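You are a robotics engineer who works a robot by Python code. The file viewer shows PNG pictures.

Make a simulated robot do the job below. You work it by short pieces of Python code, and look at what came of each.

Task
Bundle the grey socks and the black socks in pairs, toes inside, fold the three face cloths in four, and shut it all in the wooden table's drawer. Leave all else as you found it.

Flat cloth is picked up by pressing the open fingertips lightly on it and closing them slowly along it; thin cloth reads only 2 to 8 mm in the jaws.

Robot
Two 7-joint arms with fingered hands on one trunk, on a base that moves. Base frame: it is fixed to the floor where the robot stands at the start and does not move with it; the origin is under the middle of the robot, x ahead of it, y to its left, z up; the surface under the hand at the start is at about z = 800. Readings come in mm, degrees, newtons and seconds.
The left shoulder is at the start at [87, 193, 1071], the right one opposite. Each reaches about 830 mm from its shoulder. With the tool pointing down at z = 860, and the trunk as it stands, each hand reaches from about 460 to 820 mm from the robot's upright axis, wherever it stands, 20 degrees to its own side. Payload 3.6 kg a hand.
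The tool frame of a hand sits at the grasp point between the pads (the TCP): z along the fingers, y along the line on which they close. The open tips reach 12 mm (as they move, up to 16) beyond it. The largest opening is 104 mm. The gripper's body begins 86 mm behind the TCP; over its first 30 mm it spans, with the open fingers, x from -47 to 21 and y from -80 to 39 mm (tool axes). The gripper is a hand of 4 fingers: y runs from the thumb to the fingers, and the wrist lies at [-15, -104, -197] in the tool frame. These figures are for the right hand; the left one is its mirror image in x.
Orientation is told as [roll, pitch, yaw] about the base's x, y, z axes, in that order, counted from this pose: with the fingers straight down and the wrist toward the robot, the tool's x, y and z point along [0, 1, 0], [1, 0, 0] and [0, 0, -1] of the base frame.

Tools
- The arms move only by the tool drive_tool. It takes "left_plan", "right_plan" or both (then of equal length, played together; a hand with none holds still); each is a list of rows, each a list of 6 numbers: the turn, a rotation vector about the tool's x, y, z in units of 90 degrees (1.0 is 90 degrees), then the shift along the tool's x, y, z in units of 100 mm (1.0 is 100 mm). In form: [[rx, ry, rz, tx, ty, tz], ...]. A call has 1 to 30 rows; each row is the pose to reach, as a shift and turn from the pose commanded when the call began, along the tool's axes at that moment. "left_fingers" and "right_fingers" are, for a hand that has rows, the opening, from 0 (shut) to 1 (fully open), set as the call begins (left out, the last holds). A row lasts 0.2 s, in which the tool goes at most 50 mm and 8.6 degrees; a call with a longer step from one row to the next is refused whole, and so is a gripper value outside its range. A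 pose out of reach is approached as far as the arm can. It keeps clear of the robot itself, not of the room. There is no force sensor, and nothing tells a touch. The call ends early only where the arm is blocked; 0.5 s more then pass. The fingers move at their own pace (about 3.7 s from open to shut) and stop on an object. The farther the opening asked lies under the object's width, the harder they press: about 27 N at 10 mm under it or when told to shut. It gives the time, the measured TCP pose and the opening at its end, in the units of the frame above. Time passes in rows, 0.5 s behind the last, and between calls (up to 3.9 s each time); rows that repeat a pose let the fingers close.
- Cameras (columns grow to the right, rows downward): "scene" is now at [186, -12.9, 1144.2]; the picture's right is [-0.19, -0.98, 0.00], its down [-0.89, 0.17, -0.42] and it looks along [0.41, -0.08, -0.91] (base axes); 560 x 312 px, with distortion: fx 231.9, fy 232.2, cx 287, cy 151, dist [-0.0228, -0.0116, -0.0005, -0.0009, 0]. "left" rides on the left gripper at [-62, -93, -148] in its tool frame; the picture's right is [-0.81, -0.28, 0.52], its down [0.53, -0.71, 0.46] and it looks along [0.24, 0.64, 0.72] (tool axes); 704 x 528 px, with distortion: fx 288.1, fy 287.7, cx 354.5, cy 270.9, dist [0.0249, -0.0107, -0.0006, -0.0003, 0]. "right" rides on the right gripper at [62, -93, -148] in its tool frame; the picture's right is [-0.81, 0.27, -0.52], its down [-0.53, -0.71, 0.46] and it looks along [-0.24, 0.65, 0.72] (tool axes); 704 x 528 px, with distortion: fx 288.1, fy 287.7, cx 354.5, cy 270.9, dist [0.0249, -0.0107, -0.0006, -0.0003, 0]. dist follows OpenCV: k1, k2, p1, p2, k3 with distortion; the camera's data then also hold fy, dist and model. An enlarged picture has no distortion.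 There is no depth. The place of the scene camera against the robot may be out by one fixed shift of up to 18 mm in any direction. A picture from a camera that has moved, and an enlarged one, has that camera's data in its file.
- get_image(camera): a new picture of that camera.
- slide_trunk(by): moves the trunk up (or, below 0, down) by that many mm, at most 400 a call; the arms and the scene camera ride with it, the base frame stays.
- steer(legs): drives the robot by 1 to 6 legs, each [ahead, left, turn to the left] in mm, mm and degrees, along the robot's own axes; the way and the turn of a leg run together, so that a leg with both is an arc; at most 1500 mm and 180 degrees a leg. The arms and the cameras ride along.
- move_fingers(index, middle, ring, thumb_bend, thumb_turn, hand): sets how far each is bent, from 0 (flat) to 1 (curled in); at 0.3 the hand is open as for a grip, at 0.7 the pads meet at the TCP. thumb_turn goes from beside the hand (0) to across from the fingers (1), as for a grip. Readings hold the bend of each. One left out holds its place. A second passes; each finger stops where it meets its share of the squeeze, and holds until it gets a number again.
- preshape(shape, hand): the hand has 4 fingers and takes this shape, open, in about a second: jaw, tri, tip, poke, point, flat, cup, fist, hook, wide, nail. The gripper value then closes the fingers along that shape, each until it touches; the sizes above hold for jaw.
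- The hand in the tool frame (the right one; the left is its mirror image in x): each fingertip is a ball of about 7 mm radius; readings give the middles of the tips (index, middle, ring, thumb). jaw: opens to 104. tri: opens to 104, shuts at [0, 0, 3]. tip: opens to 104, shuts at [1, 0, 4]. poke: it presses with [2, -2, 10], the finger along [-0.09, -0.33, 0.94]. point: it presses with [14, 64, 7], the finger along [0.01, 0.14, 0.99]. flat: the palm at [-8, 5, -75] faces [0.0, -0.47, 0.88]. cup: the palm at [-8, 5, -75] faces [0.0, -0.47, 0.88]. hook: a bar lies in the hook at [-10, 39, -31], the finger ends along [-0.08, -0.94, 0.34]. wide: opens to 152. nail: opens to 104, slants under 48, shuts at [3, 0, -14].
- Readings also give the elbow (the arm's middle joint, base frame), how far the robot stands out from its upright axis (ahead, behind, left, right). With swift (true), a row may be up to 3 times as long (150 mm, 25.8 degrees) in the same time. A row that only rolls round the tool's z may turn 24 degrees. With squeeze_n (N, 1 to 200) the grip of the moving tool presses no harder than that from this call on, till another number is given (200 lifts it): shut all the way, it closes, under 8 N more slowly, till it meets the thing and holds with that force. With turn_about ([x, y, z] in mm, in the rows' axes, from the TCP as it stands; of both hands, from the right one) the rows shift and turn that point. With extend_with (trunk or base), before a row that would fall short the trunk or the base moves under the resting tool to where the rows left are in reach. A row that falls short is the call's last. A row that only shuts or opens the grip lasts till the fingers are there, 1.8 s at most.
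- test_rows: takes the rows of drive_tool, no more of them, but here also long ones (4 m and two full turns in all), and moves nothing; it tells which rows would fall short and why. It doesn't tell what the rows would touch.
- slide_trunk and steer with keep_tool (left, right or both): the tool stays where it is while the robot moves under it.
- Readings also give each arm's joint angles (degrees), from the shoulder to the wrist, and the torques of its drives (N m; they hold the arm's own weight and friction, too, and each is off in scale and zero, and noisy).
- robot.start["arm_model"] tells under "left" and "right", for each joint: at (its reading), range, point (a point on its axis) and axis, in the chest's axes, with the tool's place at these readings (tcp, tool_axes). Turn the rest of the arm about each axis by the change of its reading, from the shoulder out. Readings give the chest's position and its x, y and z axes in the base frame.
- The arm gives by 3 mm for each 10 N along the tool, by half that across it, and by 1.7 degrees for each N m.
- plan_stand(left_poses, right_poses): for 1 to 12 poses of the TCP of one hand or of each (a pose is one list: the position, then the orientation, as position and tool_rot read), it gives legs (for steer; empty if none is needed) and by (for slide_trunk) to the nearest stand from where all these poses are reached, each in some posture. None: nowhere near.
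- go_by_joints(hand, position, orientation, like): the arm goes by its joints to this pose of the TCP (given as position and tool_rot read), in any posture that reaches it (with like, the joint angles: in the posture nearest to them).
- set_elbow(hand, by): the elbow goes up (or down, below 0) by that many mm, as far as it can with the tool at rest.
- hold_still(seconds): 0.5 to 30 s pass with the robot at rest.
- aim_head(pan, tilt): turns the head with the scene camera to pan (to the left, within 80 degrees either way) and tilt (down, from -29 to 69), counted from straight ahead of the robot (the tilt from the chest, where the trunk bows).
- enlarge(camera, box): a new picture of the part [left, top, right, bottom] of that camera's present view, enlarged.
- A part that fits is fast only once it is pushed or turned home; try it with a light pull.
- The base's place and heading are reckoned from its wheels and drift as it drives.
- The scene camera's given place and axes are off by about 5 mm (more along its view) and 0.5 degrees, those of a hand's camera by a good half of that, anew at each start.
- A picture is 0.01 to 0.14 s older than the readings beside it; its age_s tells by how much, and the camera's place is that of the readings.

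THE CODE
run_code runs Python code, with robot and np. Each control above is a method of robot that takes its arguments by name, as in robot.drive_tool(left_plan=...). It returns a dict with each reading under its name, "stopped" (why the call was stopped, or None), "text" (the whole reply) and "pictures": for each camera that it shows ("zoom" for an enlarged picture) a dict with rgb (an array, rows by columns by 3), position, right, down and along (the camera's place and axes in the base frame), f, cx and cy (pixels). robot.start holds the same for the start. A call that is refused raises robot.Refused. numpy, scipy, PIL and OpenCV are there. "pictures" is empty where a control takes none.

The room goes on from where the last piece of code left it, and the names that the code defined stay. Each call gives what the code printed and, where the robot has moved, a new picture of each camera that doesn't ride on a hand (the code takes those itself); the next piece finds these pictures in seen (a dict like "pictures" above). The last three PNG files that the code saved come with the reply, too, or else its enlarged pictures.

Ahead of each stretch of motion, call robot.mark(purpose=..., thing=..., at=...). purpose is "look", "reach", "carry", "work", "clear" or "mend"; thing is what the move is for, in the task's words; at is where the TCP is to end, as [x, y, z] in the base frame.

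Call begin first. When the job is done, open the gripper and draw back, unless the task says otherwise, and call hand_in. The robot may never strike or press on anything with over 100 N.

Request:
begin()

```text
The code runs in /workdir/runs/start0.
time: 0.0
left_position: [515.8, 126.1, 840.6]
left_tool_rot: [0.0, 0.1, 0.0]
left_width: 103.6
left_shape: jaw
left_bend: [0.3, 0.3, 0.3, 0.3, 0.97]
left_fingertips: [[-6.3, 58.2, 2.7], [10.4, 59.0, 4.4], [27.3, 60.5, -0.3], [0.0, -58.9, 2.3]]
left_joint angles: [76.6, 34.3, -39.5, 124.7, 30.5, -103.5, 50.8]
left_joint torques: [11.97, 2.35, 5.65, 2.79, -0.47, 0.48, 0.11]
left_elbow: [284.0, 353.0, 888.0]
right_position: [481.8, -325.6, 882.7]
right_tool_rot: [-0.1, 0.2, 0.0]
right_width: 103.6
right_shape: jaw
right_bend: [0.3, 0.3, 0.3, 0.3, 0.97]
right_fingertips: [[6.0, 57.6, 3.2], [-10.6, 58.7, 3.6], [-27.9, 58.7, -0.2], [-0.4, -58.3, 2.5]]
right_joint angles: [2.4, 97.7, 30.0, 125.6, 67.3, -57.5, 48.5]
right_joint torques: [7.8, 9.95, 6.63, -0.63, -0.38, 0.39, 0.01]
right_elbow: [138.0, -499.9, 1106.0]
trunk travel left (down, up): [-301.0, 236.0]
robot x, y, heading: [0.4, 1.3, -0.0]
stands out: [590.0, 280.0, 430.0, 570.0]
chest position: [70.0, -0.0, 1082.4]
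chest axes: [[0.8269, 0.0, -0.5623], [0.0, 1.0, 0.0], [0.5623, 0.0, 0.8269]]
head pan, tilt: [-10.8, 65.3]
at 0 s; pictures: scene
```

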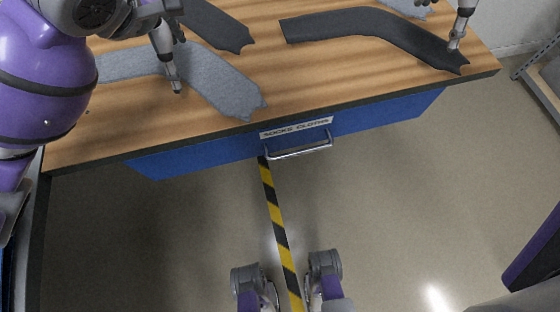

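```python
import numpy as np, cv2, json
from PIL import Image
print(robot.start.keys())
print(robot.start['arm_model'])
print({k:(v if k!='rgb' else v.shape) for k,v in robot.start['pictures']['scene'].items()})
def save(p,name,s=1):
    im=Image.fromarray(p['rgb'])
    if s!=1: im=im.resize((int(im.width*s),int(im.height*s)),Image.LANCZOS)
    im.save(name)
P={}
for c in ['scene','left','right']:
    r=robot.get_image(camera=c); P[c]=r['pictures'][c]; save(P[c],c+'.png',2 if c=='scene' else 1.5)
print(r['text'])
print([m for m in dir(robot) if not m.startswith('_')])
```

```text
dict_keys(['stopped', 'text', 'time', 'left_position', 'left_tool_rot', 'left_width', 'left_shape', 'left_bend', 'left_fingertips', 'left_joint angles', 'left_joint torques', 'left_elbow', 'right_position', 'right_tool_rot', 'right_width', 'right_shape', 'right_bend', 'right_fingertips', 'right_joint angles', 'right_joint torques', 'right_elbow', 'trunk travel left (down, up)', 'robot x, y, heading', 'stands out', 'chest position', 'chest axes', 'head pan, tilt', 'pictures', 'arm_model'])
{'left': {'at': [76.56, 34.33, -39.53, 124.69, 30.51, -103.53, 50.76], 'range': [[-66.0, 170.0], [-23.0, 147.0], [-147.0, 147.0], [2.0, 144.0], [-164.0, 164.0], [-115.0, 115.0], [-172.0, 172.0]], 'point': [[20.0, 124.6, 0.0], [20.0, 192.6, 0.0], [95.2, 245.4, -18.0], [286.0, 353.2, -40.4], [311.9, 288.6, 26.6], [307.5, 141.2, 155.4], [359.5, 141.1, 137.6]], 'axis': [[0.0, -1.0, 0.0], [0.2323, 0.0, 0.9726], [-0.8032, -0.564, 0.1919], [0.2753, -0.6369, -0.7201], [0.0226, 0.7531, -0.6575], [-0.2508, -0.6324, -0.7329], [-0.9462, 0.0003, 0.3236]], 'slides': [False, False, False, False, False, False, False], 'tcp': [504.6, 126.1, 50.7], 'tool_axes': [[0.0003, 1.0, 0.0001], [0.8278, -0.0003, 0.561], [0.561, -0.0001,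 -0.8278]]}, 'right': {'at': [2.4, 97.71, 29.98, 125.6, 67.26, -57.5, 48.49], 'range': [[-66.0, 170.0], [-23.0, 147.0], [-147.0, 147.0], [2.0, 144.0], [-164.0, 164.0], [-115.0, 115.0], [-172.0, 172.0]], 'point': [[20.0, -124.6, 0.0], [20.0, -192.6, 0.0], [19.5, -285.4, 12.5], [42.9, -499.8, 57.3], [120.7, -464.0, 102.1], [255.8, -340.4, 171.3], [307.9, -340.4, 153.5]], 'axis': [[0.0, -1.0, 0.0], [-0.9991, 0.0, -0.0419], [-0.0056, -0.991, 0.134], [-0.5351, 0.1162, 0.8367], [0.6901, 0.6314, 0.3537], [0.2425, -0.6622, 0.709], [0.9459, -0.0011, -0.3245]], 'slides': [False, False, False, False, False, False, False], 'tcp': [452.9, -325.6, 66.4], 'tool_axes': [[0.0008, 1.0, -0.001], [0.8284, -0.0001, 0.5601], [0.5601, -0.0012, -0.8284]]}}
{'position': array([ 186. ,  -12.9, 1144.2]), 'right': array([-0.1868, -0.9824,  0.    ]), 'down': array([-0.8926,  0.1697, -0.4178]), 'along': array([ 0.4104, -0.078 , -0.9085]), 'f': 231.9, 'cx': 287.0, 'cy': 151.0, 'fy': 232.2, 'dist': array([-0.0228, -0.0116, -0.0005, -0.0009,  0.    ]), 'model': 'radial', 'age_s': 0.035, 'rgb': (312, 560, 3)}
taken
['Refused', 'start']
at 0 s; pictures: scene.png, left.png, right.png
```

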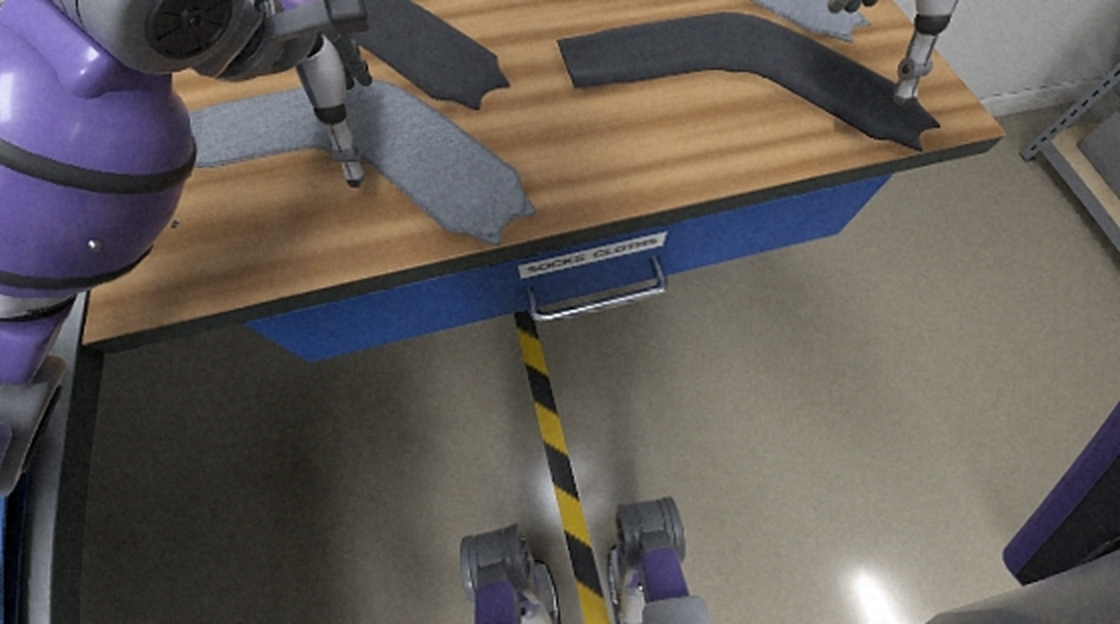

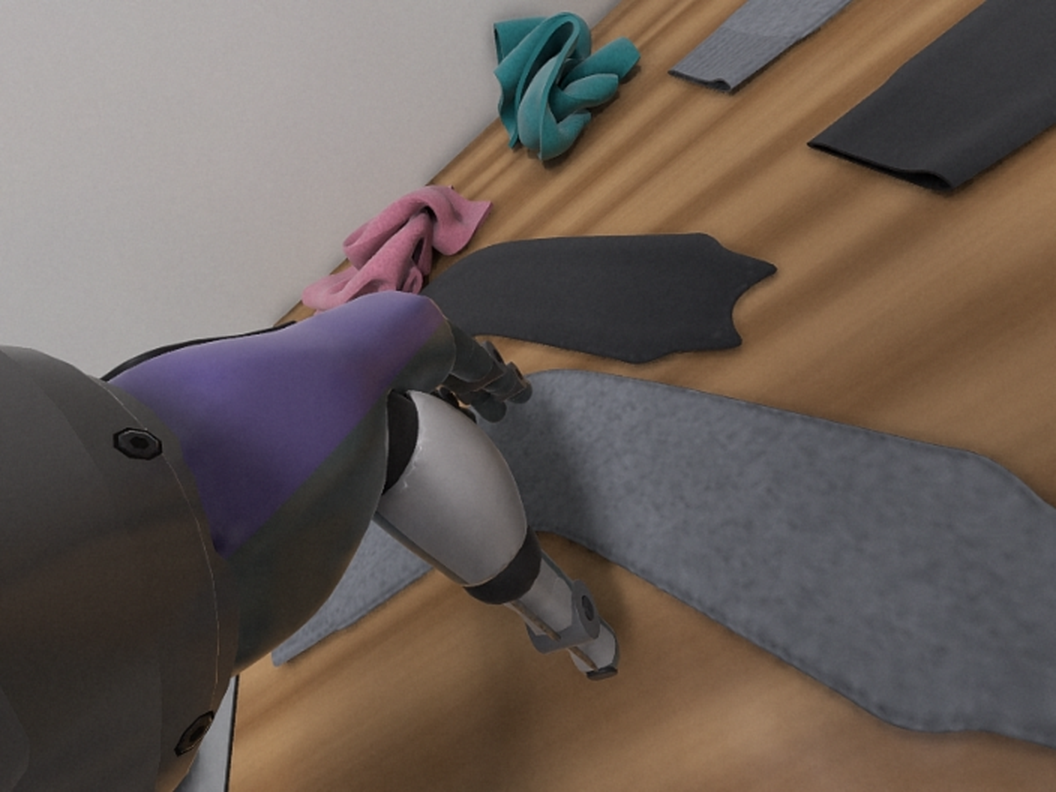

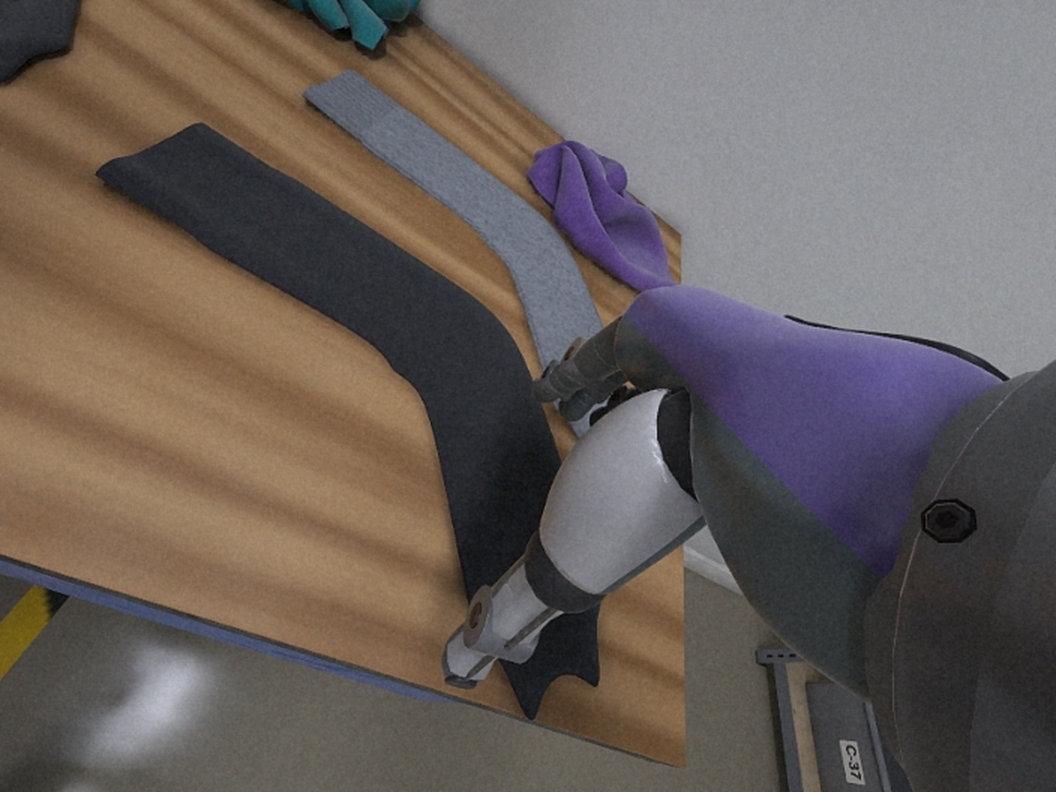

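```python
robot.mark(purpose="look", thing="socks and face cloths on the table", at=[515.8,126.1,840.6])
r=robot.aim_head(pan=-5,tilt=35)
print(r['text'])
P['s1']=robot.get_image(camera='scene')['pictures']['scene']
save(P['s1'],'scene.png',2.5)
```

```text
time: 1.4
left_position: [515.8, 126.1, 840.6]
left_tool_rot: [0.0, 0.1, 0.0]
left_width: 103.6
left_shape: jaw
left_bend: [0.3, 0.3, 0.3, 0.3, 0.97]
left_fingertips: [[-6.3, 58.2, 2.7], [10.4, 59.0, 4.4], [27.3, 60.5, -0.3], [0.0, -58.9, 2.3]]
left_joint angles: [76.6, 34.3, -39.5, 124.7, 30.5, -103.5, 50.8]
left_joint torques: [12.09, 1.78, 5.59, 2.89, -0.51, 0.52, 0.12]
left_elbow: [284.0, 353.0, 888.0]
right_position: [481.8, -325.6, 882.7]
right_tool_rot: [-0.1, 0.2, 0.0]
right_width: 103.6
right_shape: jaw
right_bend: [0.3, 0.3, 0.3, 0.3, 0.97]
right_fingertips: [[6.0, 57.6, 3.2], [-10.6, 58.7, 3.6], [-27.9, 58.7, -0.2], [-0.4, -58.3, 2.5]]
right_joint angles: [2.4, 97.7, 30.0, 125.6, 67.3, -57.5, 48.5]
right_joint torques: [7.82, 9.95, 6.86, -0.52, -0.38, 0.36, 0.03]
right_elbow: [138.0, -499.9, 1106.0]
trunk travel left (down, up): [-301.0, 236.0]
robot x, y, heading: [0.4, 1.3, -0.0]
stands out: [590.0, 280.0, 430.0, 570.0]
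chest position: [70.0, -0.0, 1082.4]
chest axes: [[0.8269, 0.0, -0.5623], [0.0, 1.0, 0.0], [0.5623, 0.0, 0.8269]]
head pan, tilt: [-4.9, 35.1]
at 1 s; pictures: scene, scene.png
```

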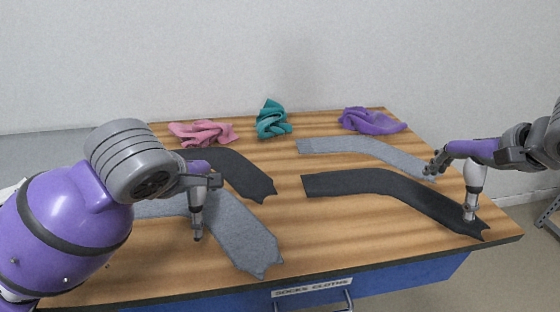

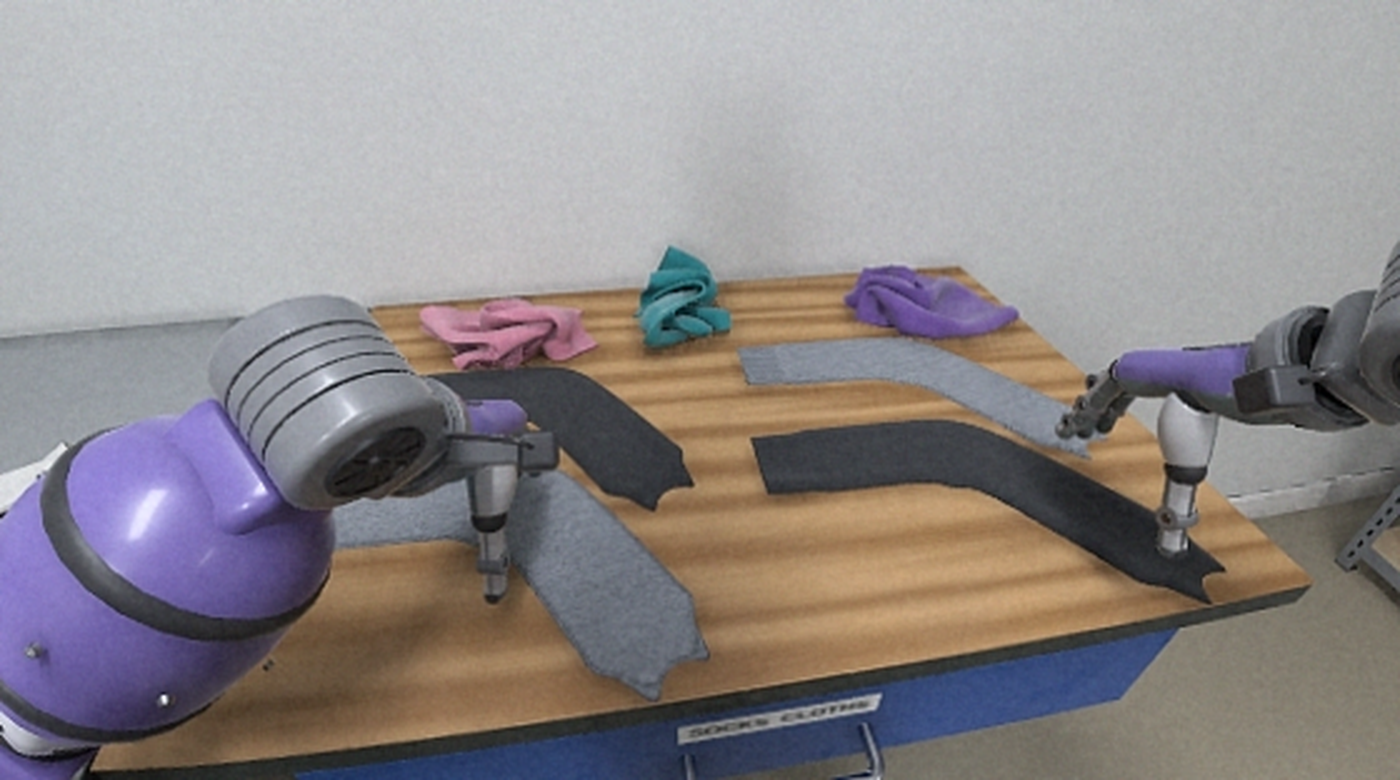

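```python
from scipy.spatial.transform import Rotation as Rot
from PIL import ImageDraw
def Kd(p):
    K=np.array([[p['f'],0,p['cx']],[0,p.get('fy',p['f']),p['cy']],[0,0,1.]])
    d=np.array(p.get('dist',np.zeros(5)),float) if p.get('dist') is not None else np.zeros(5)
    return K,d
def ray(p,u,v):
    K,d=Kd(p)
    x,y=cv2.undistortPoints(np.array([[[u,v]]],float),K,d)[0,0]
    w=np.array(p['right'])*x+np.array(p['down'])*y+np.array(p['along'])
    return np.array(p['position'],float), w/np.linalg.norm(w)
def onz(p,u,v,z=800):
    o,w=ray(p,u,v); return o+w*(z-o[2])/w[2]
def proj(p,X):
    X=np.atleast_2d(np.array(X,float))-p['position']
    c=np.stack([X@p['right'],X@p['down'],X@p['along']],1)
    K,d=Kd(p)
    z=np.where(c[:,2]>1,c[:,2],np.nan)
    x=c[:,0]/z;y=c[:,1]/z;r2=x*x+y*y
    k=1+d[0]*r2+d[1]*r2**2+d[4]*r2**3
    xd=x*k+2*d[2]*x*y+d[3]*(r2+2*x*x); yd=y*k+d[2]*(r2+2*y*y)+2*d[3]*x*y
    xd=np.where(r2>3,np.nan,xd)
    return np.stack([K[0,0]*xd+K[0,2],K[1,1]*yd+K[1,2]],1)
def tri(obs):
    A=np.zeros((3,3));b=np.zeros(3);rs=[]
    for p,u,v in obs:
        o,w=ray(p,u,v);M=np.eye(3)-np.outer(w,w);A+=M;b+=M@o;rs.append((o,M))
    X=np.linalg.solve(A,b)
    return X,[round(float(np.linalg.norm(M@(X-o))),1) for o,M in rs]
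def ortho(p,z=800,xr=(330,1000),yr=(-520,480),s=1.3,name=None,grid=50,pts=None):
    H=int((xr[1]-xr[0])*s);W=int((yr[1]-yr[0])*s)
    xx=xr[1]-np.arange(H)/s; yy=yr[1]-np.arange(W)/s
    X,Y=np.meshgrid(xx,yy,indexing='ij')
    uv=proj(p,np.stack([X.ravel(),Y.ravel(),np.full(X.size,z)],1))
    uv=np.nan_to_num(uv,nan=-10).astype(np.float32).reshape(H,W,2)
    im=cv2.remap(p['rgb'],uv[...,0],uv[...,1],cv2.INTER_CUBIC)
    if name is None: return im
    I=Image.fromarray(im);D=ImageDraw.Draw(I,'RGBA')
    if grid:
        for x in range(int(np.ceil(xr[0]/grid))*grid,xr[1],grid):
            D.line([(0,(xr[1]-x)*s),(W,(xr[1]-x)*s)],fill=(255,255,255,70));D.text((2,(xr[1]-x)*s),str(x),fill=(255,255,0,255))
        for y in range(int(np.ceil(yr[0]/grid))*grid,yr[1],grid):
            D.line([((yr[1]-y)*s,0),((yr[1]-y)*s,H)],fill=(255,255,255,70));D.text(((yr[1]-y)*s+2,2),str(y),fill=(255,255,0,255))
    for q in (pts or []):
        u=(yr[1]-q[1])*s;v=(xr[1]-q[0])*s;D.ellipse([u-3,v-3,u+3,v+3],outline=(255,0,0,255))
    I.save(name);return im
ortho(P['s1'],name='o1.png');ortho(P['left'],name='o2.png');ortho(P['right'],name='o3.png')
```

```text
at 1 s; pictures: o1.png, o2.png, o3.png
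```

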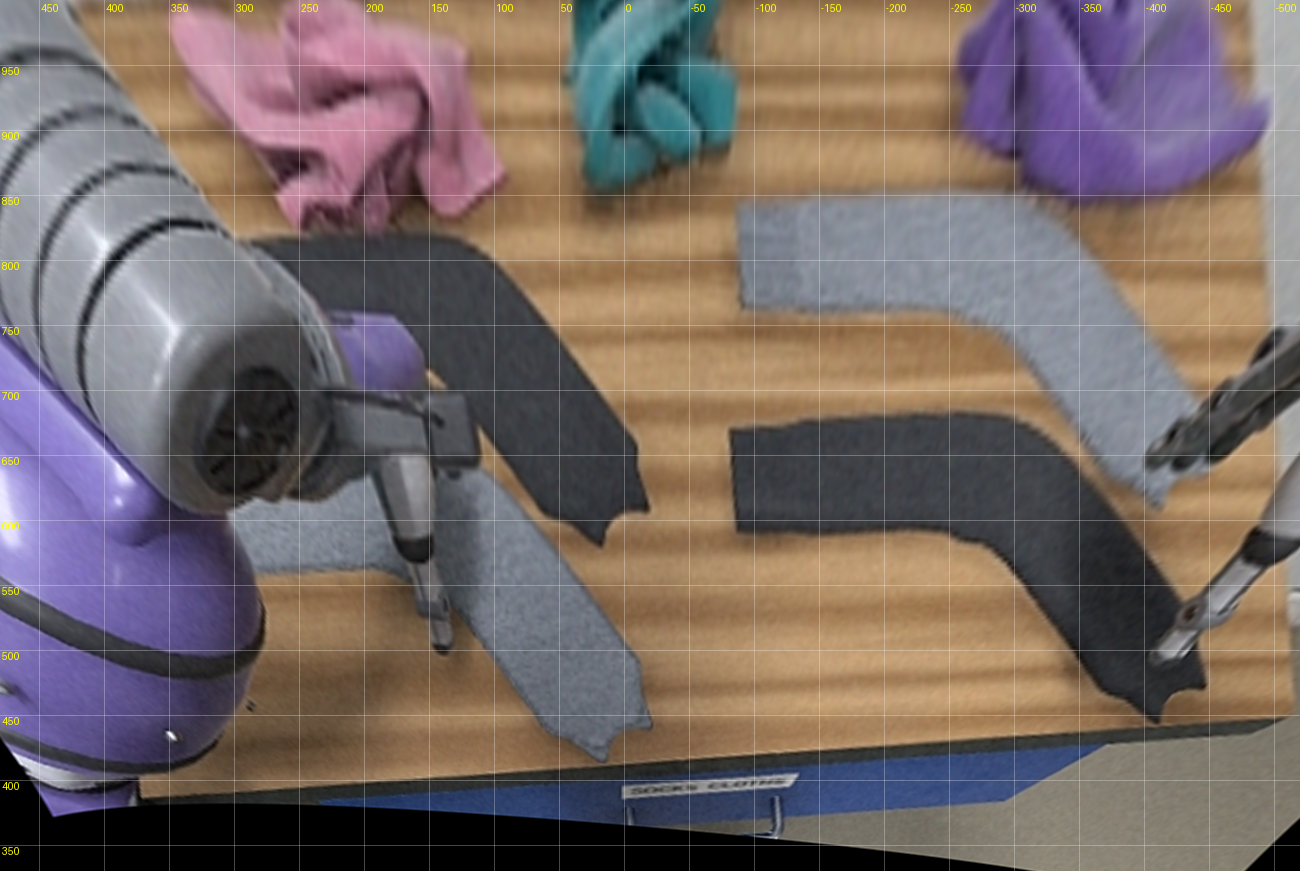

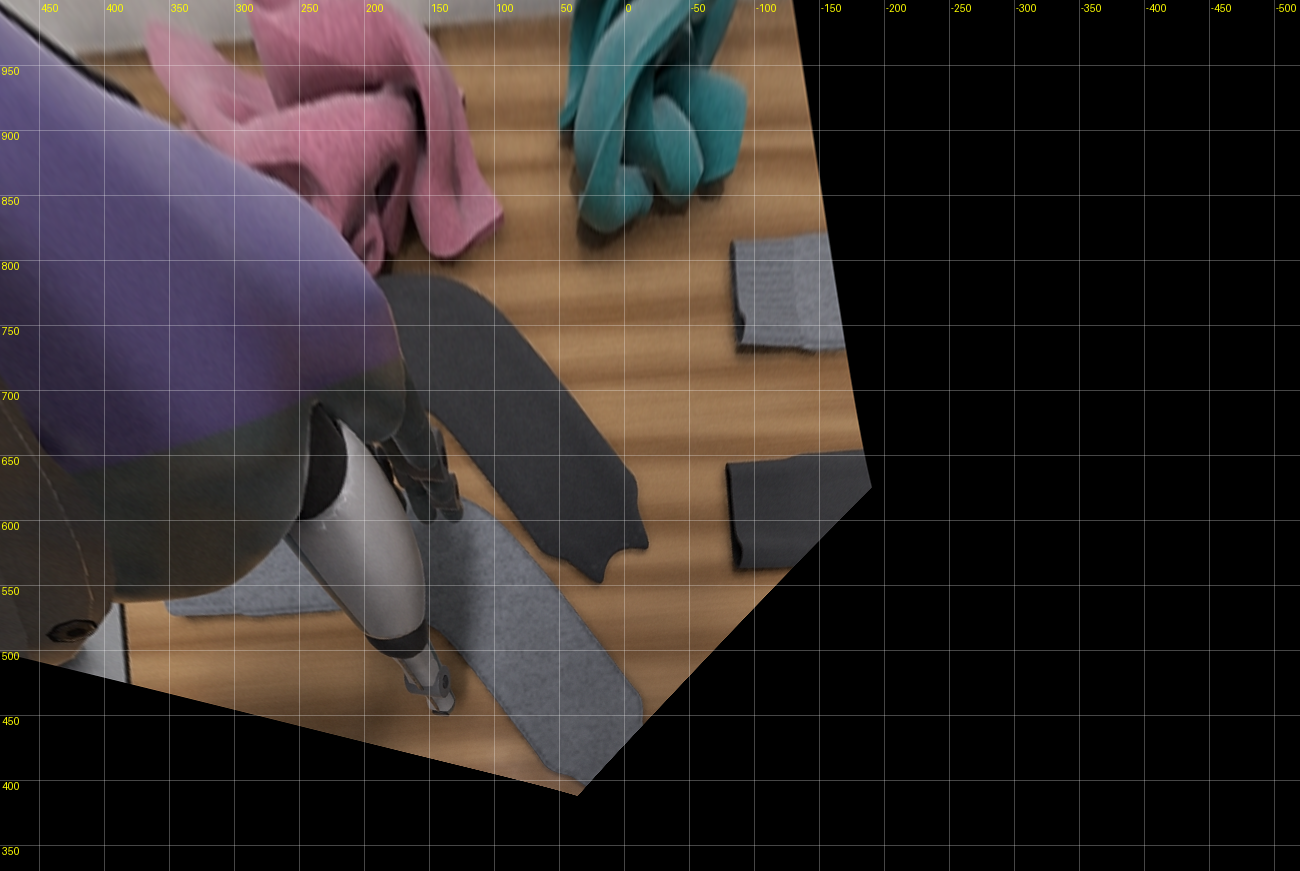

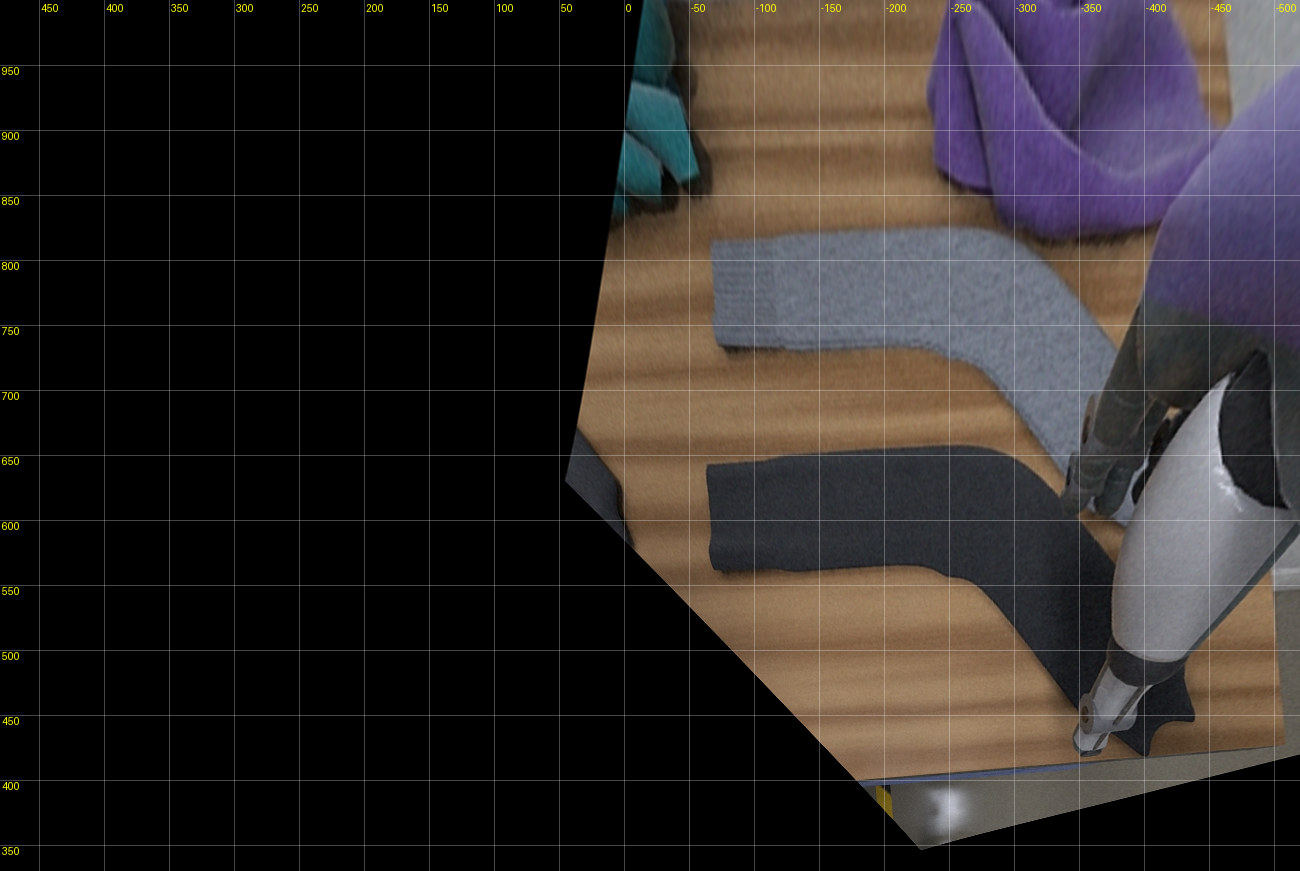

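```python
def zoom(cam,box):
    return robot.enlarge(camera=cam,box=[int(b) for b in box])['pictures']['zoom']
z1=zoom('scene',[150,85,420,215]);print({k:(v if k!='rgb' else v.shape) for k,v in z1.items()})
z2=zoom('left',[420,0,704,160])
z3=zoom('right',[40,20,260,180])
save(z1,'a.png');save(z2,'b.png');save(z3,'c.png')
```

```text
{'position': array([ 223.1,   -9.1, 1191.4]), 'right': array([-0.0862, -0.9963,  0.    ]), 'down': array([-0.5726,  0.0495, -0.8183]), 'along': array([ 0.8153, -0.0705, -0.5748]), 'f': 475.0, 'cx': 283.6, 'cy': 157.7, 'age_s': 0.016, 'rgb': (312, 560, 3)}
at 1 s; pictures: a.png, b.png, c.png
```

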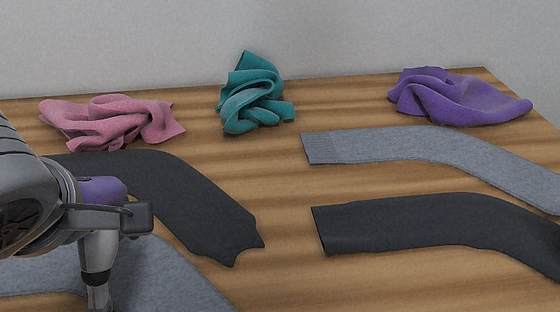

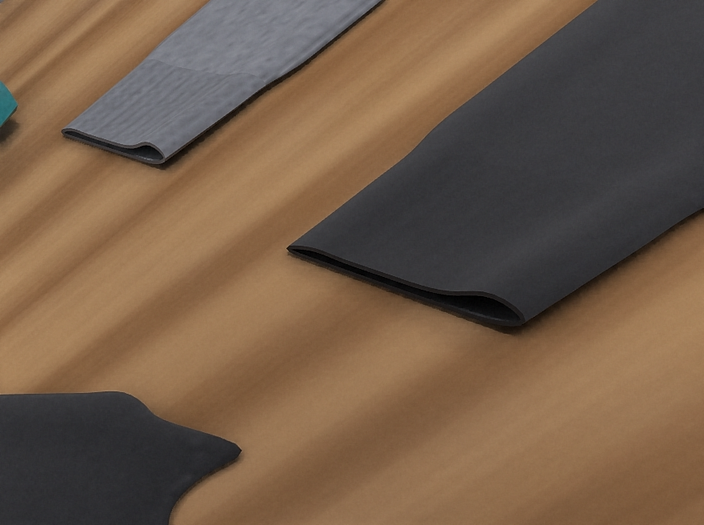

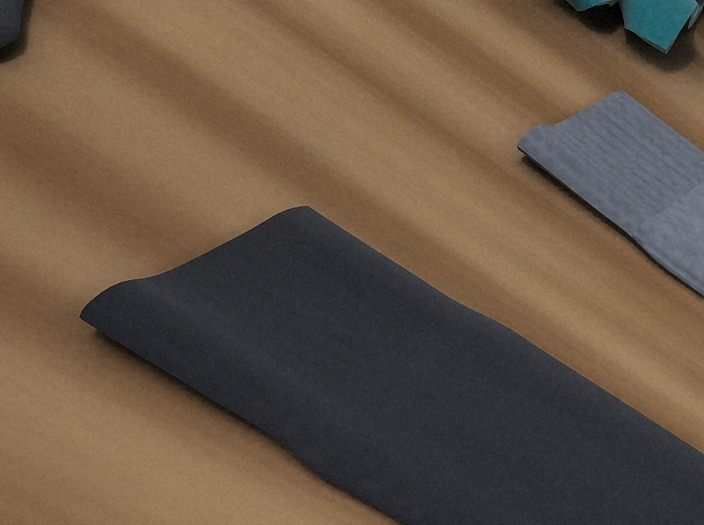

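```python
def zbox(cam,p,X,w):
    u,v=proj(p,X)[0]; H,W=p['rgb'].shape[:2]; h=w*H/W
    u=np.clip(u,w/2,W-w/2);v=np.clip(v,h/2,H-h/2)
    return zoom(cam,[u-w/2,v-h/2,u+w/2,v+h/2])
Z={}
Z['sA']=zbox('scene',P['s1'],[610,-30,800],100)
Z['sB']=zbox('scene',P['s1'],[460,-450,800],100)
Z['sC']=zbox('scene',P['s1'],[820,-60,800],100)
Z['lA']=zbox('left',P['left'],[580,-30,800],200)
Z['rB']=zbox('right',P['right'],[440,-450,800],200)
Z['rA']=zbox('right',P['right'],[600,-20,800],160)
def tile(ps,name,cols=2,s=1):
    ims=[Image.fromarray(p['rgb'] if isinstance(p,dict) else p) for p in ps]
    w=max(i.width for i in ims);h=max(i.height for i in ims);rows=(len(ims)+cols-1)//cols
    T=Image.new('RGB',(w*cols,h*rows))
    for k,i in enumerate(ims):T.paste(i,((k%cols)*w,(k//cols)*h))
    if s!=1:T=T.resize((int(T.width*s),int(T.height*s)),Image.LANCZOS)
    T.save(name)
tile([Z['sA'],Z['sB'],Z['sC']],'a.png');tile([Z['lA'],Z['rB'],Z['rA']],'b.png')
```

```text
at 1 s; pictures: a.png, b.png
```

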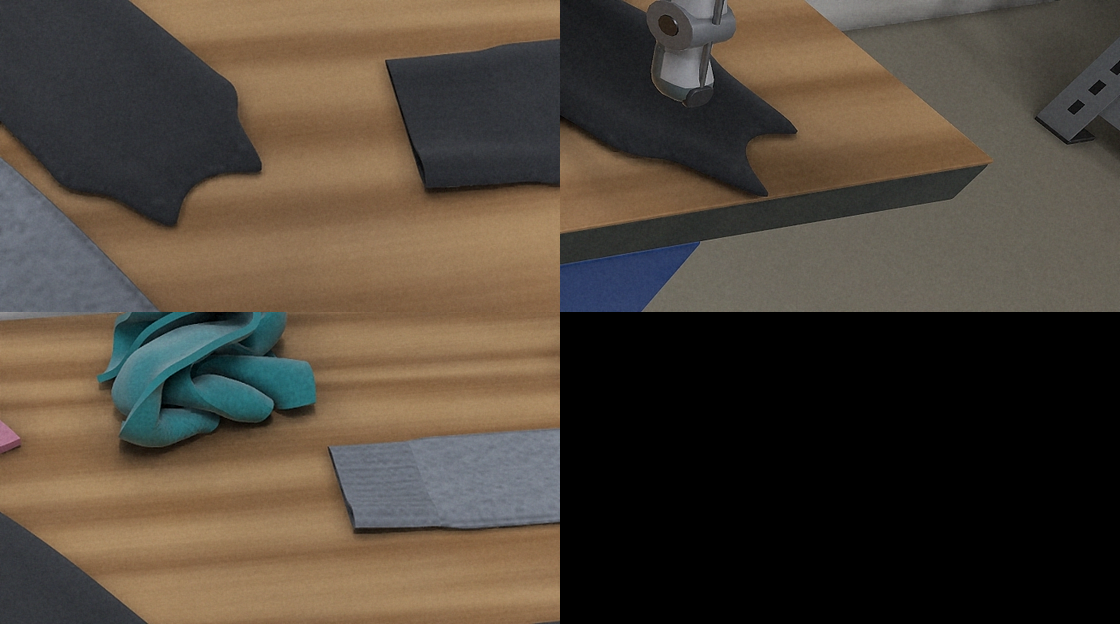

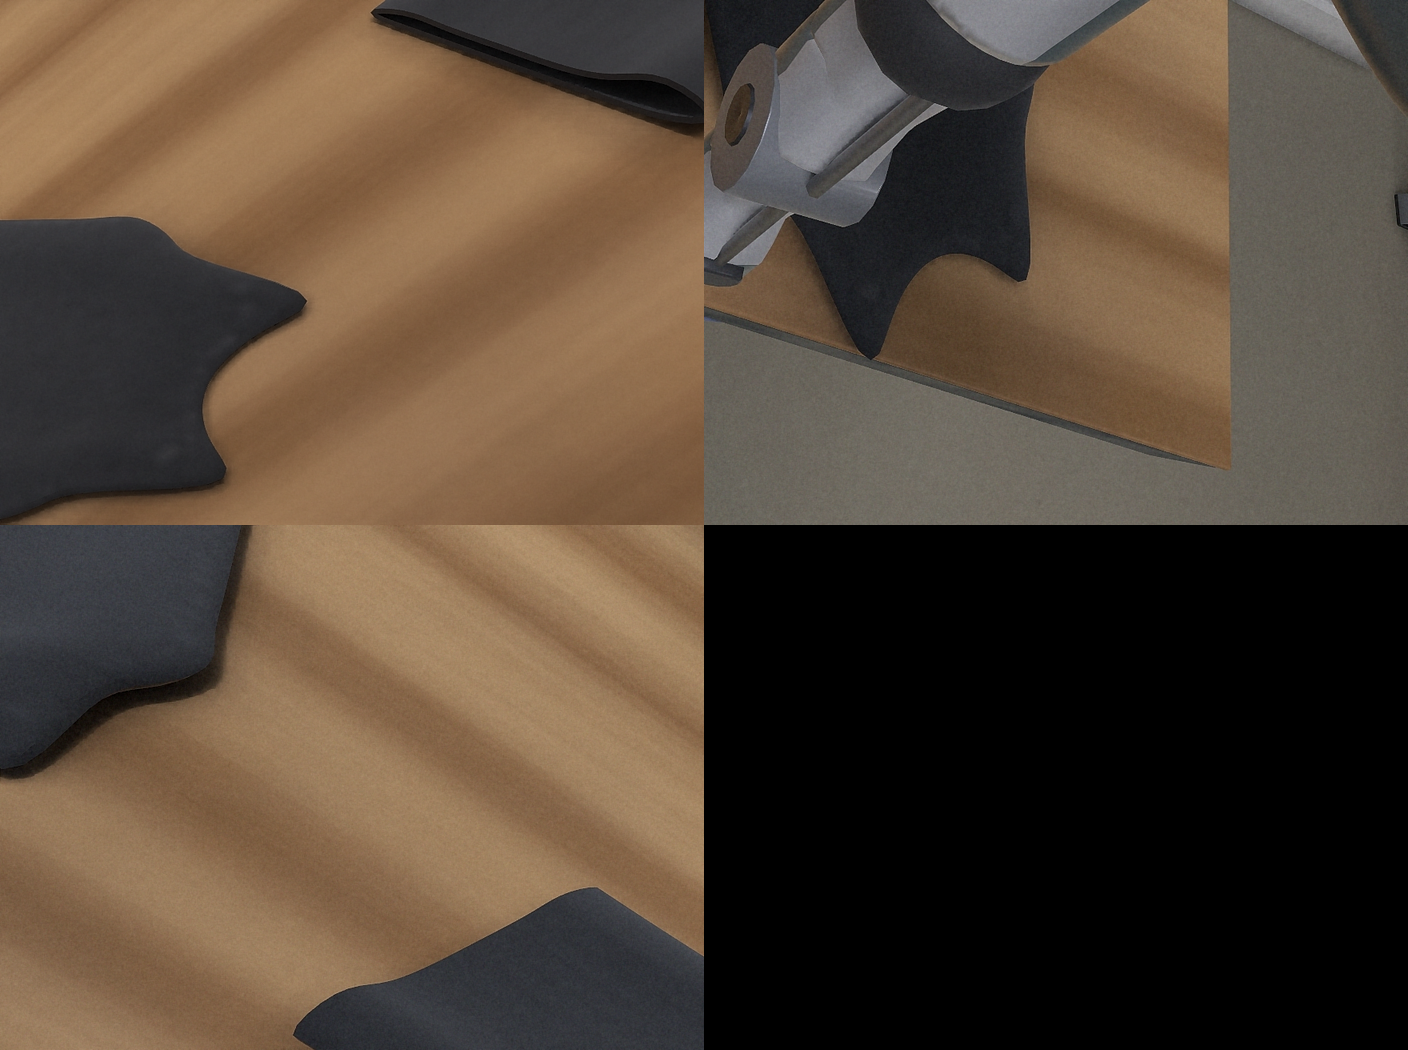

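```python
from scipy.optimize import least_squares
F={'A':[(Z['sA'],261,168),(Z['lA'],305,300),(Z['rA'],210,140)],
'B':[(Z['sA'],173,224),(Z['lA'],225,473),(Z['rA'],15,243)],
'C':[(Z['sA'],386,60),(Z['lA'],372,11),(Z['rA'],597,363)],
'G':[(Z['sC'],329,135),(z2,62,131),(z3,623,91)],
'D':[(Z['sB'],430,161),(Z['rB'],527,469)],
'E':[(Z['sB'],236,131),(Z['rB'],321,280)],
'F':[(Z['sB'],206,195),(Z['rB'],168,359)]}
for k in 'ABCG': print(k,tri(F[k][1:]))
def shifted(p,d):
    q=dict(p);q['position']=np.array(p['position'])+d[:3]
    if len(d)>3:
        R=Rot.from_rotvec(np.radians(d[3:6])).as_matrix()
        for a in ['right','down','along']:q[a]=R@np.array(p[a])
    return q
def res(d):
    out=[]
    for k,o in F.items():
        ob=[(shifted(o[0][0],d),o[0][1],o[0][2])]+o[1:]
        X,_=tri(ob)
        for p,u,v in ob:
            oo,w=ray(p,u,v);out+=list((np.eye(3)-np.outer(w,w))@(X-oo))
    return np.array(out+list(d[:3]/15)+list(d[3:]/0.4))
s=least_squares(res,np.zeros(6));print(s.x)
for k,o in F.items(): print(k,tri([(shifted(o[0][0],s.x),o[0][1],o[0][2])]+o[1:]))
```

```text
A (array([591.76983598, -19.78415439, 812.7350479 ]), [18.2, 18.2])
B (array([579.85978863,   9.62220285, 780.21461536]), [12.3, 12.3])
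C (array([633.40995833, -72.066916  , 808.56797529]), [0.1, 0.1])
G (array([796.7509103 , -75.72657486, 808.52259092]), [0.8, 0.8])
[-2.81219277 -3.11974915  7.1904351  -0.17341786  1.5412359   0.70797281]
A (array([589.3774897 , -19.88896459, 810.39613924]), [6.7, 14.8, 21.5])
B (array([580.78554503,  12.91113683, 778.95443387]), [4.6, 12.6, 12.6])
C (array([634.22519479, -74.14757959, 810.69641824]), [5.3, 3.1, 2.5])
G (array([796.59587005, -77.48203902, 809.67327388]), [3.6, 2.6, 1.4])
D (array([ 421.03500238, -467.25396125,  839.83894478]), [0.5, 0.5])
E (array([ 436.30879765, -405.92438185,  841.7264957 ]), [1.4, 1.4])
F (array([ 414.73830491, -378.89968645,  837.13537779]), [1.5, 1.5])
at 1 s; pictures: none, as the robot has not moved
```

```python
F['A'][2]=(Z['rA'],15,243);F['B']=F['B'][:2]
print(tri(F['A'][1:]))
def res(d):
    out=[]
    for k,o in F.items():
        ob=[(shifted(o[0][0],d),o[0][1],o[0][2])]+o[1:]
        X,_=tri(ob)
        for p,u,v in ob:
            oo,w=ray(p,u,v);out+=list((np.eye(3)-np.outer(w,w))@(X-oo))
        if k=='D': out.append((X[2]-801)/1.5)
    return np.array(out+list(d[:3]/15)+list(d[3:]/0.4))
s=least_squares(res,np.zeros(6));print(s.x)
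for k,o in F.items(): print(k,tri([(shifted(o[0][0],s.x),o[0][1],o[0][2])]+o[1:]))
```

```text
(array([572.54870354, -14.80987497, 808.06534413]), [0.2, 0.2])
[-20.18795104   5.07303486   1.09745176  -0.09817116   0.49138771
   0.30866822]
A (array([572.68908745, -14.35336906, 807.95280852]), [0.6, 0.6, 0.3])
B (array([541.78777896,  21.12430828, 813.4545731 ]), [0.7, 0.7])
C (array([633.3749472 , -72.3318911 , 808.72354303]), [0.4, 0.3, 0.2])
G (array([796.58024244, -76.23602865, 808.84836855]), [1.0, 1.2, 0.8])
D (array([ 427.54896477, -507.13332543,  801.1082328 ]), [0.4, 0.4])
E (array([ 444.23154825, -434.62844274,  805.53833718]), [0.0, 0.0])
F (array([ 417.61362807, -398.61954259,  806.30764506]), [0.1, 0.1])
at 1 s; pictures: none, as the robot has not moved
```

```python
ZT=801.
SC_SH=s.x[:3].copy()
Rc=np.stack([P['s1']['right'],P['s1']['down'],P['s1']['along']],1)
SC_RV=Rc.T@np.radians(s.x[3:6])   # mount error in camera axes
S=dict(robot.start); S.update({k:v for k,v in r.items()})
def fixscene(p,base=None):
    b=base or p
    q=dict(p);h=np.radians(S['robot x, y, heading'][2])
    q['position']=np.array(p['position'])+Rot.from_euler('z',h).apply(SC_SH)
    Rb=np.stack([b['right'],b['down'],b['along']],1)
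    R=Rot.from_rotvec(Rb@SC_RV).as_matrix()
    for a in ['right','down','along']:q[a]=R@np.array(p[a])
    return q
RAW={}
def pic(cam):
    p=robot.get_image(camera=cam)['pictures'][cam];RAW[cam]=p
    P[cam]=fixscene(p) if cam=='scene' else p
    return P[cam]
def zm(cam,X,w):
    z=zbox(cam,P[cam],X,w)
    return fixscene(z,RAW['scene']) if cam=='scene' else z
R0=np.array([[0,1,0],[1,0,0],[0,0,-1.]]).T
def RM(r,p,y): return Rot.from_euler('xyz',[r,p,y],degrees=True).as_matrix()@R0
def RPY(R): return Rot.from_matrix(R@R0.T).as_euler('xyz',degrees=True)
AM=robot.start['arm_model']
def rod(a,t):
    K=np.array([[0,-a[2],a[1]],[a[2],0,-a[0]],[-a[1],a[0],0]]);return np.eye(3)+np.sin(t)*K+(1-np.cos(t))*K@K
AMn={h:dict(at=np.array(m['at']),ax=[np.array(a)/np.linalg.norm(a) for a in m['axis']],pt=np.array(m['point']),tcp=np.array(m['tcp']),R=Rot.from_matrix(np.array(m['tool_axes']).T).as_matrix(),rg=np.array(m['range'])) for h,m in AM.items()}
def chest(): return np.array(S['chest position']),np.array(S['chest axes']).T
def fk(h,q,ch=None,jac=False):
    m=AMn[h];c,Rc=ch or chest();R=Rc.copy();t=np.array(c,float);axs=[];pts=[]
    for i in range(7):
        axs.append(R@m['ax'][i]);pts.append(R@m['pt'][i]+t)
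        Ri=rod(m['ax'][i],np.radians(q[i]-m['at'][i]));t=t+R@(m['pt'][i]-Ri@m['pt'][i]);R=R@Ri
    p=R@m['tcp']+t;Rt=R@m['R']
    if jac:
        J=np.array([np.r_[np.cross(a,p-o),a*200] for a,o in zip(axs,pts)]).T*np.pi/180
        return p,Rt,J,pts
    return p,Rt
def ik(h,p,R,q0,ch=None,it=60,center=0.05):
    m=AMn[h];q=np.array(q0,float);lo,hi=m['rg'].T;mid=(lo+hi)/2;hw=(hi-lo)/2
    for k in range(it):
        pp,RR,J,pts=fk(h,q,ch,True)
        e=np.r_[p-pp,Rot.from_matrix(R@RR.T).as_rotvec()*200]
        Jp=J.T@np.linalg.inv(J@J.T+0.02*np.eye(6))
        u=(q-mid)/hw;g=-np.sign(u)*np.abs(u)**5*hw*center*(k<it-8)
        dq=Jp@e+(np.eye(7)-Jp@J)@g
        dq*=min(1,15/max(1e-9,np.abs(dq).max()));q=np.clip(q+dq,lo+1,hi-1)
    pp,RR,J,pts=fk(h,q,ch,True)
    err=np.linalg.norm(np.r_[p-pp,Rot.from_matrix(R@RR.T).as_rotvec()*200])
    return q,err,np.minimum(q-lo,hi-q).min(),pts[3]
print(fk('left',S['left_joint angles'])[0],RPY(fk('left',S['left_joint angles'])[1]))
for dz,bow in [(0,34),(120,34),(230,34),(120,15),(230,0)]:
    ch=(np.array([70,0,1082+dz]),Rot.from_euler('y',bow,degrees=True).as_matrix())
    print('dz',dz,'bow',bow)
    for yaw in [0,35,90]:
        row=[]
        for y in [0,-200,-400]:
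            ok=[x for x in range(250,900,50) if (lambda t:t[1]<2 and t[2]>4)(ik('right',np.array([x,y,815]),RM(0,0,yaw),[20,60,20,100,50,-60,40],ch,it=30))]
            row.append((y,min(ok) if ok else None,max(ok) if ok else None))
        print('  yaw',yaw,row)
```

```text
[516.06176706 125.80587428 841.15032771] [-0.0850711   0.00081652 -0.00321223]
dz 0 bow 34
  yaw 0 [(0, 500, 750), (-200, 450, 750), (-400, 350, 750)]
  yaw 35 [(0, 400, 750), (-200, 450, 750), (-400, 250, 650)]
  yaw 90 [(0, 350, 650), (-200, 350, 650), (-400, 250, 550)]
dz 120 bow 34
  yaw 0 [(0, 300, 700), (-200, 400, 750), (-400, 250, 700)]
  yaw 35 [(0, 350, 700), (-200, 350, 700), (-400, 250, 650)]
  yaw 90 [(0, 250, 600), (-200, 250, 600), (-400, 250, 550)]
dz 230 bow 34
  yaw 0 [(0, 250, 650), (-200, 250, 700), (-400, 250, 650)]
  yaw 35 [(0, 250, 650), (-200, 250, 650), (-400, 250, 600)]
  yaw 90 [(0, 250, 550), (-200, 250, 550), (-400, 250, 500)]
dz 120 bow 15
  yaw 0 [(0, 250, 700), (-200, 400, 750), (-400, 250, 700)]
  yaw 35 [(0, 350, 700), (-200, 350, 700), (-400, 250, 650)]
  yaw 90 [(0, 250, 600), (-200, 250, 600), (-400, 250, 550)]
dz 230 bow 0
  yaw 0 [(0, 250, 650), (-200, 250, 700), (-400, 250, 650)]
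  yaw 35 [(0, 250, 650), (-200, 250, 650), (-400, 250, 600)]
  yaw 90 [(0, 250, 550), (-200, 250, 550), (-400, 250, 450)]
at 1 s; pictures: none, as the robot has not moved
```

```python
from scipy.interpolate import PchipInterpolator
from scipy.spatial.transform import Slerp
CMD={}
def meas(h): return np.array(S[h+'_position'],float),RM(*S[h+'_tool_rot'])
def upd(r,reset=False):
    S.update({k:v for k,v in r.items() if k not in('pictures',)})
    if reset:
        for h in('left','right'):CMD[h]=meas(h)
    if r.get('stopped'): print('STOPPED:',r['stopped'])
def st(hs=('left','right')):
    for h in hs: print(h[0].upper(),S[h+'_position'],S[h+'_tool_rot'],'w',S[h+'_width'],'cmd',np.round(CMD[h][0],1),'q',np.round(S[h+'_joint angles']).astype(int).tolist())
robot.mark(purpose="reach", thing="black socks", at=[635,105,960])
upd(robot.slide_trunk(by=120),True)
print(S['chest position'],S['chest axes'],S['stands out'])
upd(robot.steer(legs=[[122,-75,4.3]]),True)
print(S['text'])
upd(robot.aim_head(pan=0,tilt=50))
pic('scene');ortho(P['scene'],z=806,xr=(330,1030),yr=(-530,430),name='o1.png')
```

```text
[48.2, -0.1, 1197.0] [[0.8952, 0.0001, -0.4456], [0.0, 1.0, 0.0001], [0.4456, -0.0001, 0.8952]] [590.0, 260.0, 380.0, 560.0]
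time: 5.1
left_position: [629.1, 95.1, 960.1]
left_tool_rot: [-0.1, 0.3, 4.4]
left_width: 103.6
left_shape: jaw
left_bend: [0.3, 0.3, 0.3, 0.3, 0.97]
left_fingertips: [[-6.3, 58.2, 2.7], [10.4, 59.0, 4.4], [27.3, 60.5, -0.3], [0.0, -58.9, 2.3]]
left_joint angles: [64.2, 24.6, -29.5, 120.1, 22.9, -106.8, 38.6]
left_joint torques: [12.46, 1.63, 4.64, 3.43, -0.36, 0.49, 0.09]
left_elbow: [363.0, 259.0, 975.0]
right_position: [630.7, -357.7, 1002.1]
right_tool_rot: [-0.1, 0.3, 4.4]
right_width: 103.7
right_shape: jaw
right_bend: [0.3, 0.3, 0.3, 0.3, 0.97]
right_fingertips: [[6.0, 57.6, 3.2], [-10.6, 58.7, 3.6], [-27.9, 58.7, -0.2], [-0.4, -58.3, 2.5]]
right_joint angles: [1.4, 109.7, 17.1, 121.3, 71.1, -46.4, 52.5]
right_joint torques: [8.6, 9.8, 6.57, -1.84, -0.24, 0.4, -0.03]
right_elbow: [301.0, -541.0, 1279.0]
trunk travel left (down, up): [-420.0, 116.0]
robot x, y, heading: [123.8, -69.6, 4.5]
stands out: [590.0, 260.0, 380.0, 560.0]
chest position: [173.2, -66.8, 1197.0]
chest axes: [[0.8922, 0.0697, -0.4462], [-0.0777, 0.997, 0.0003], [0.4449, 0.0344, 0.8949]]
head pan, tilt: [-4.9, 35.1]
at 6 s; pictures: scene, o1.png
```

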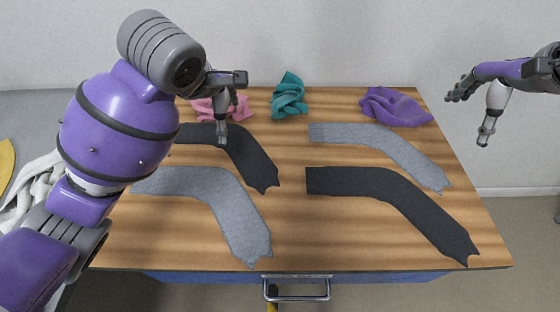

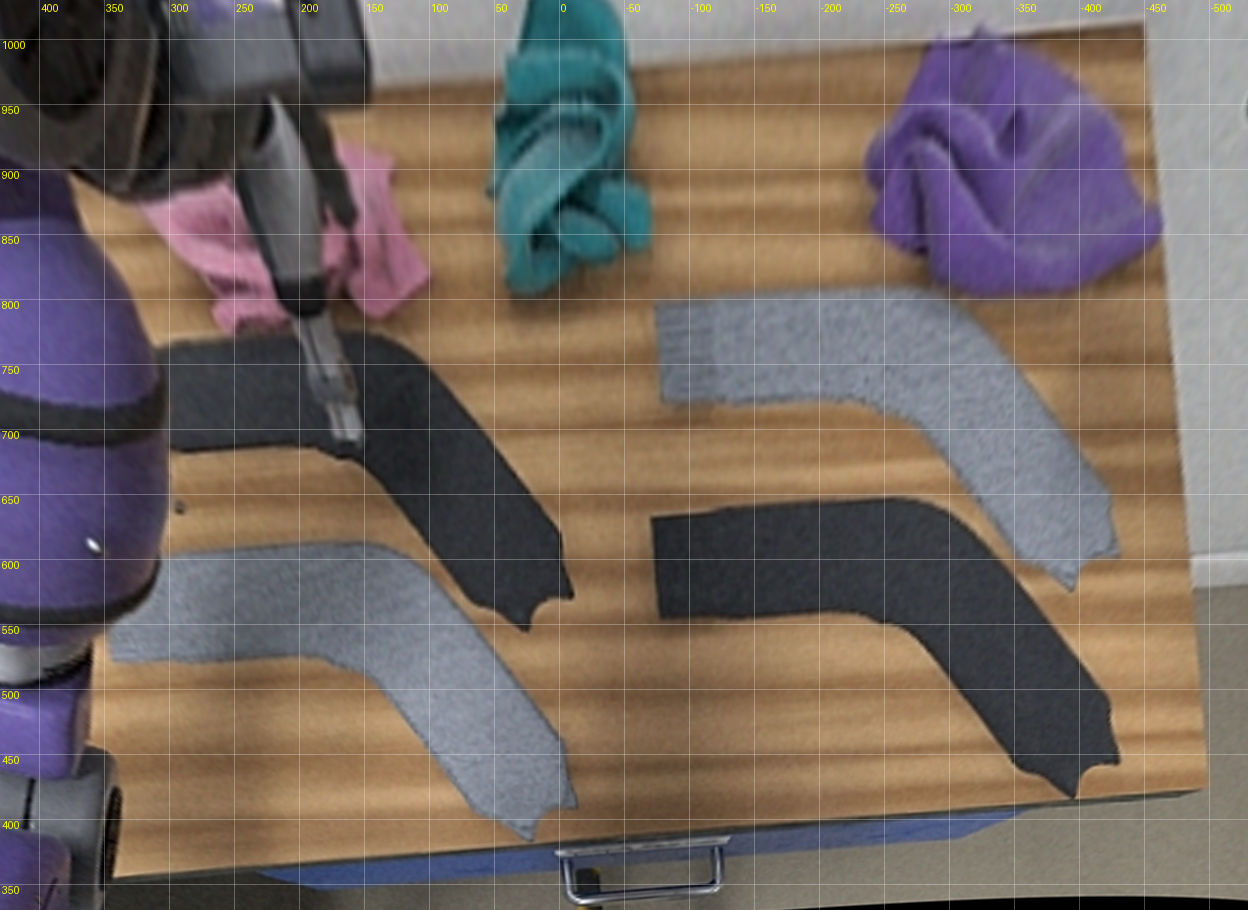

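```python
pic('left');pic('right')
a=zoom('scene',[0,100,200,280])
tile([P['left'],P['right'],a,zoom('scene',[220,250,380,312])],'a.png')
ortho(P['left'],z=807,xr=(330,1030),yr=(-530,430),s=0.9,name='o2.png');ortho(P['right'],z=807,xr=(330,1030),yr=(-530,430),s=0.9,name='o3.png')
```

```text
at 6 s; pictures: a.png, o2.png, o3.png
```

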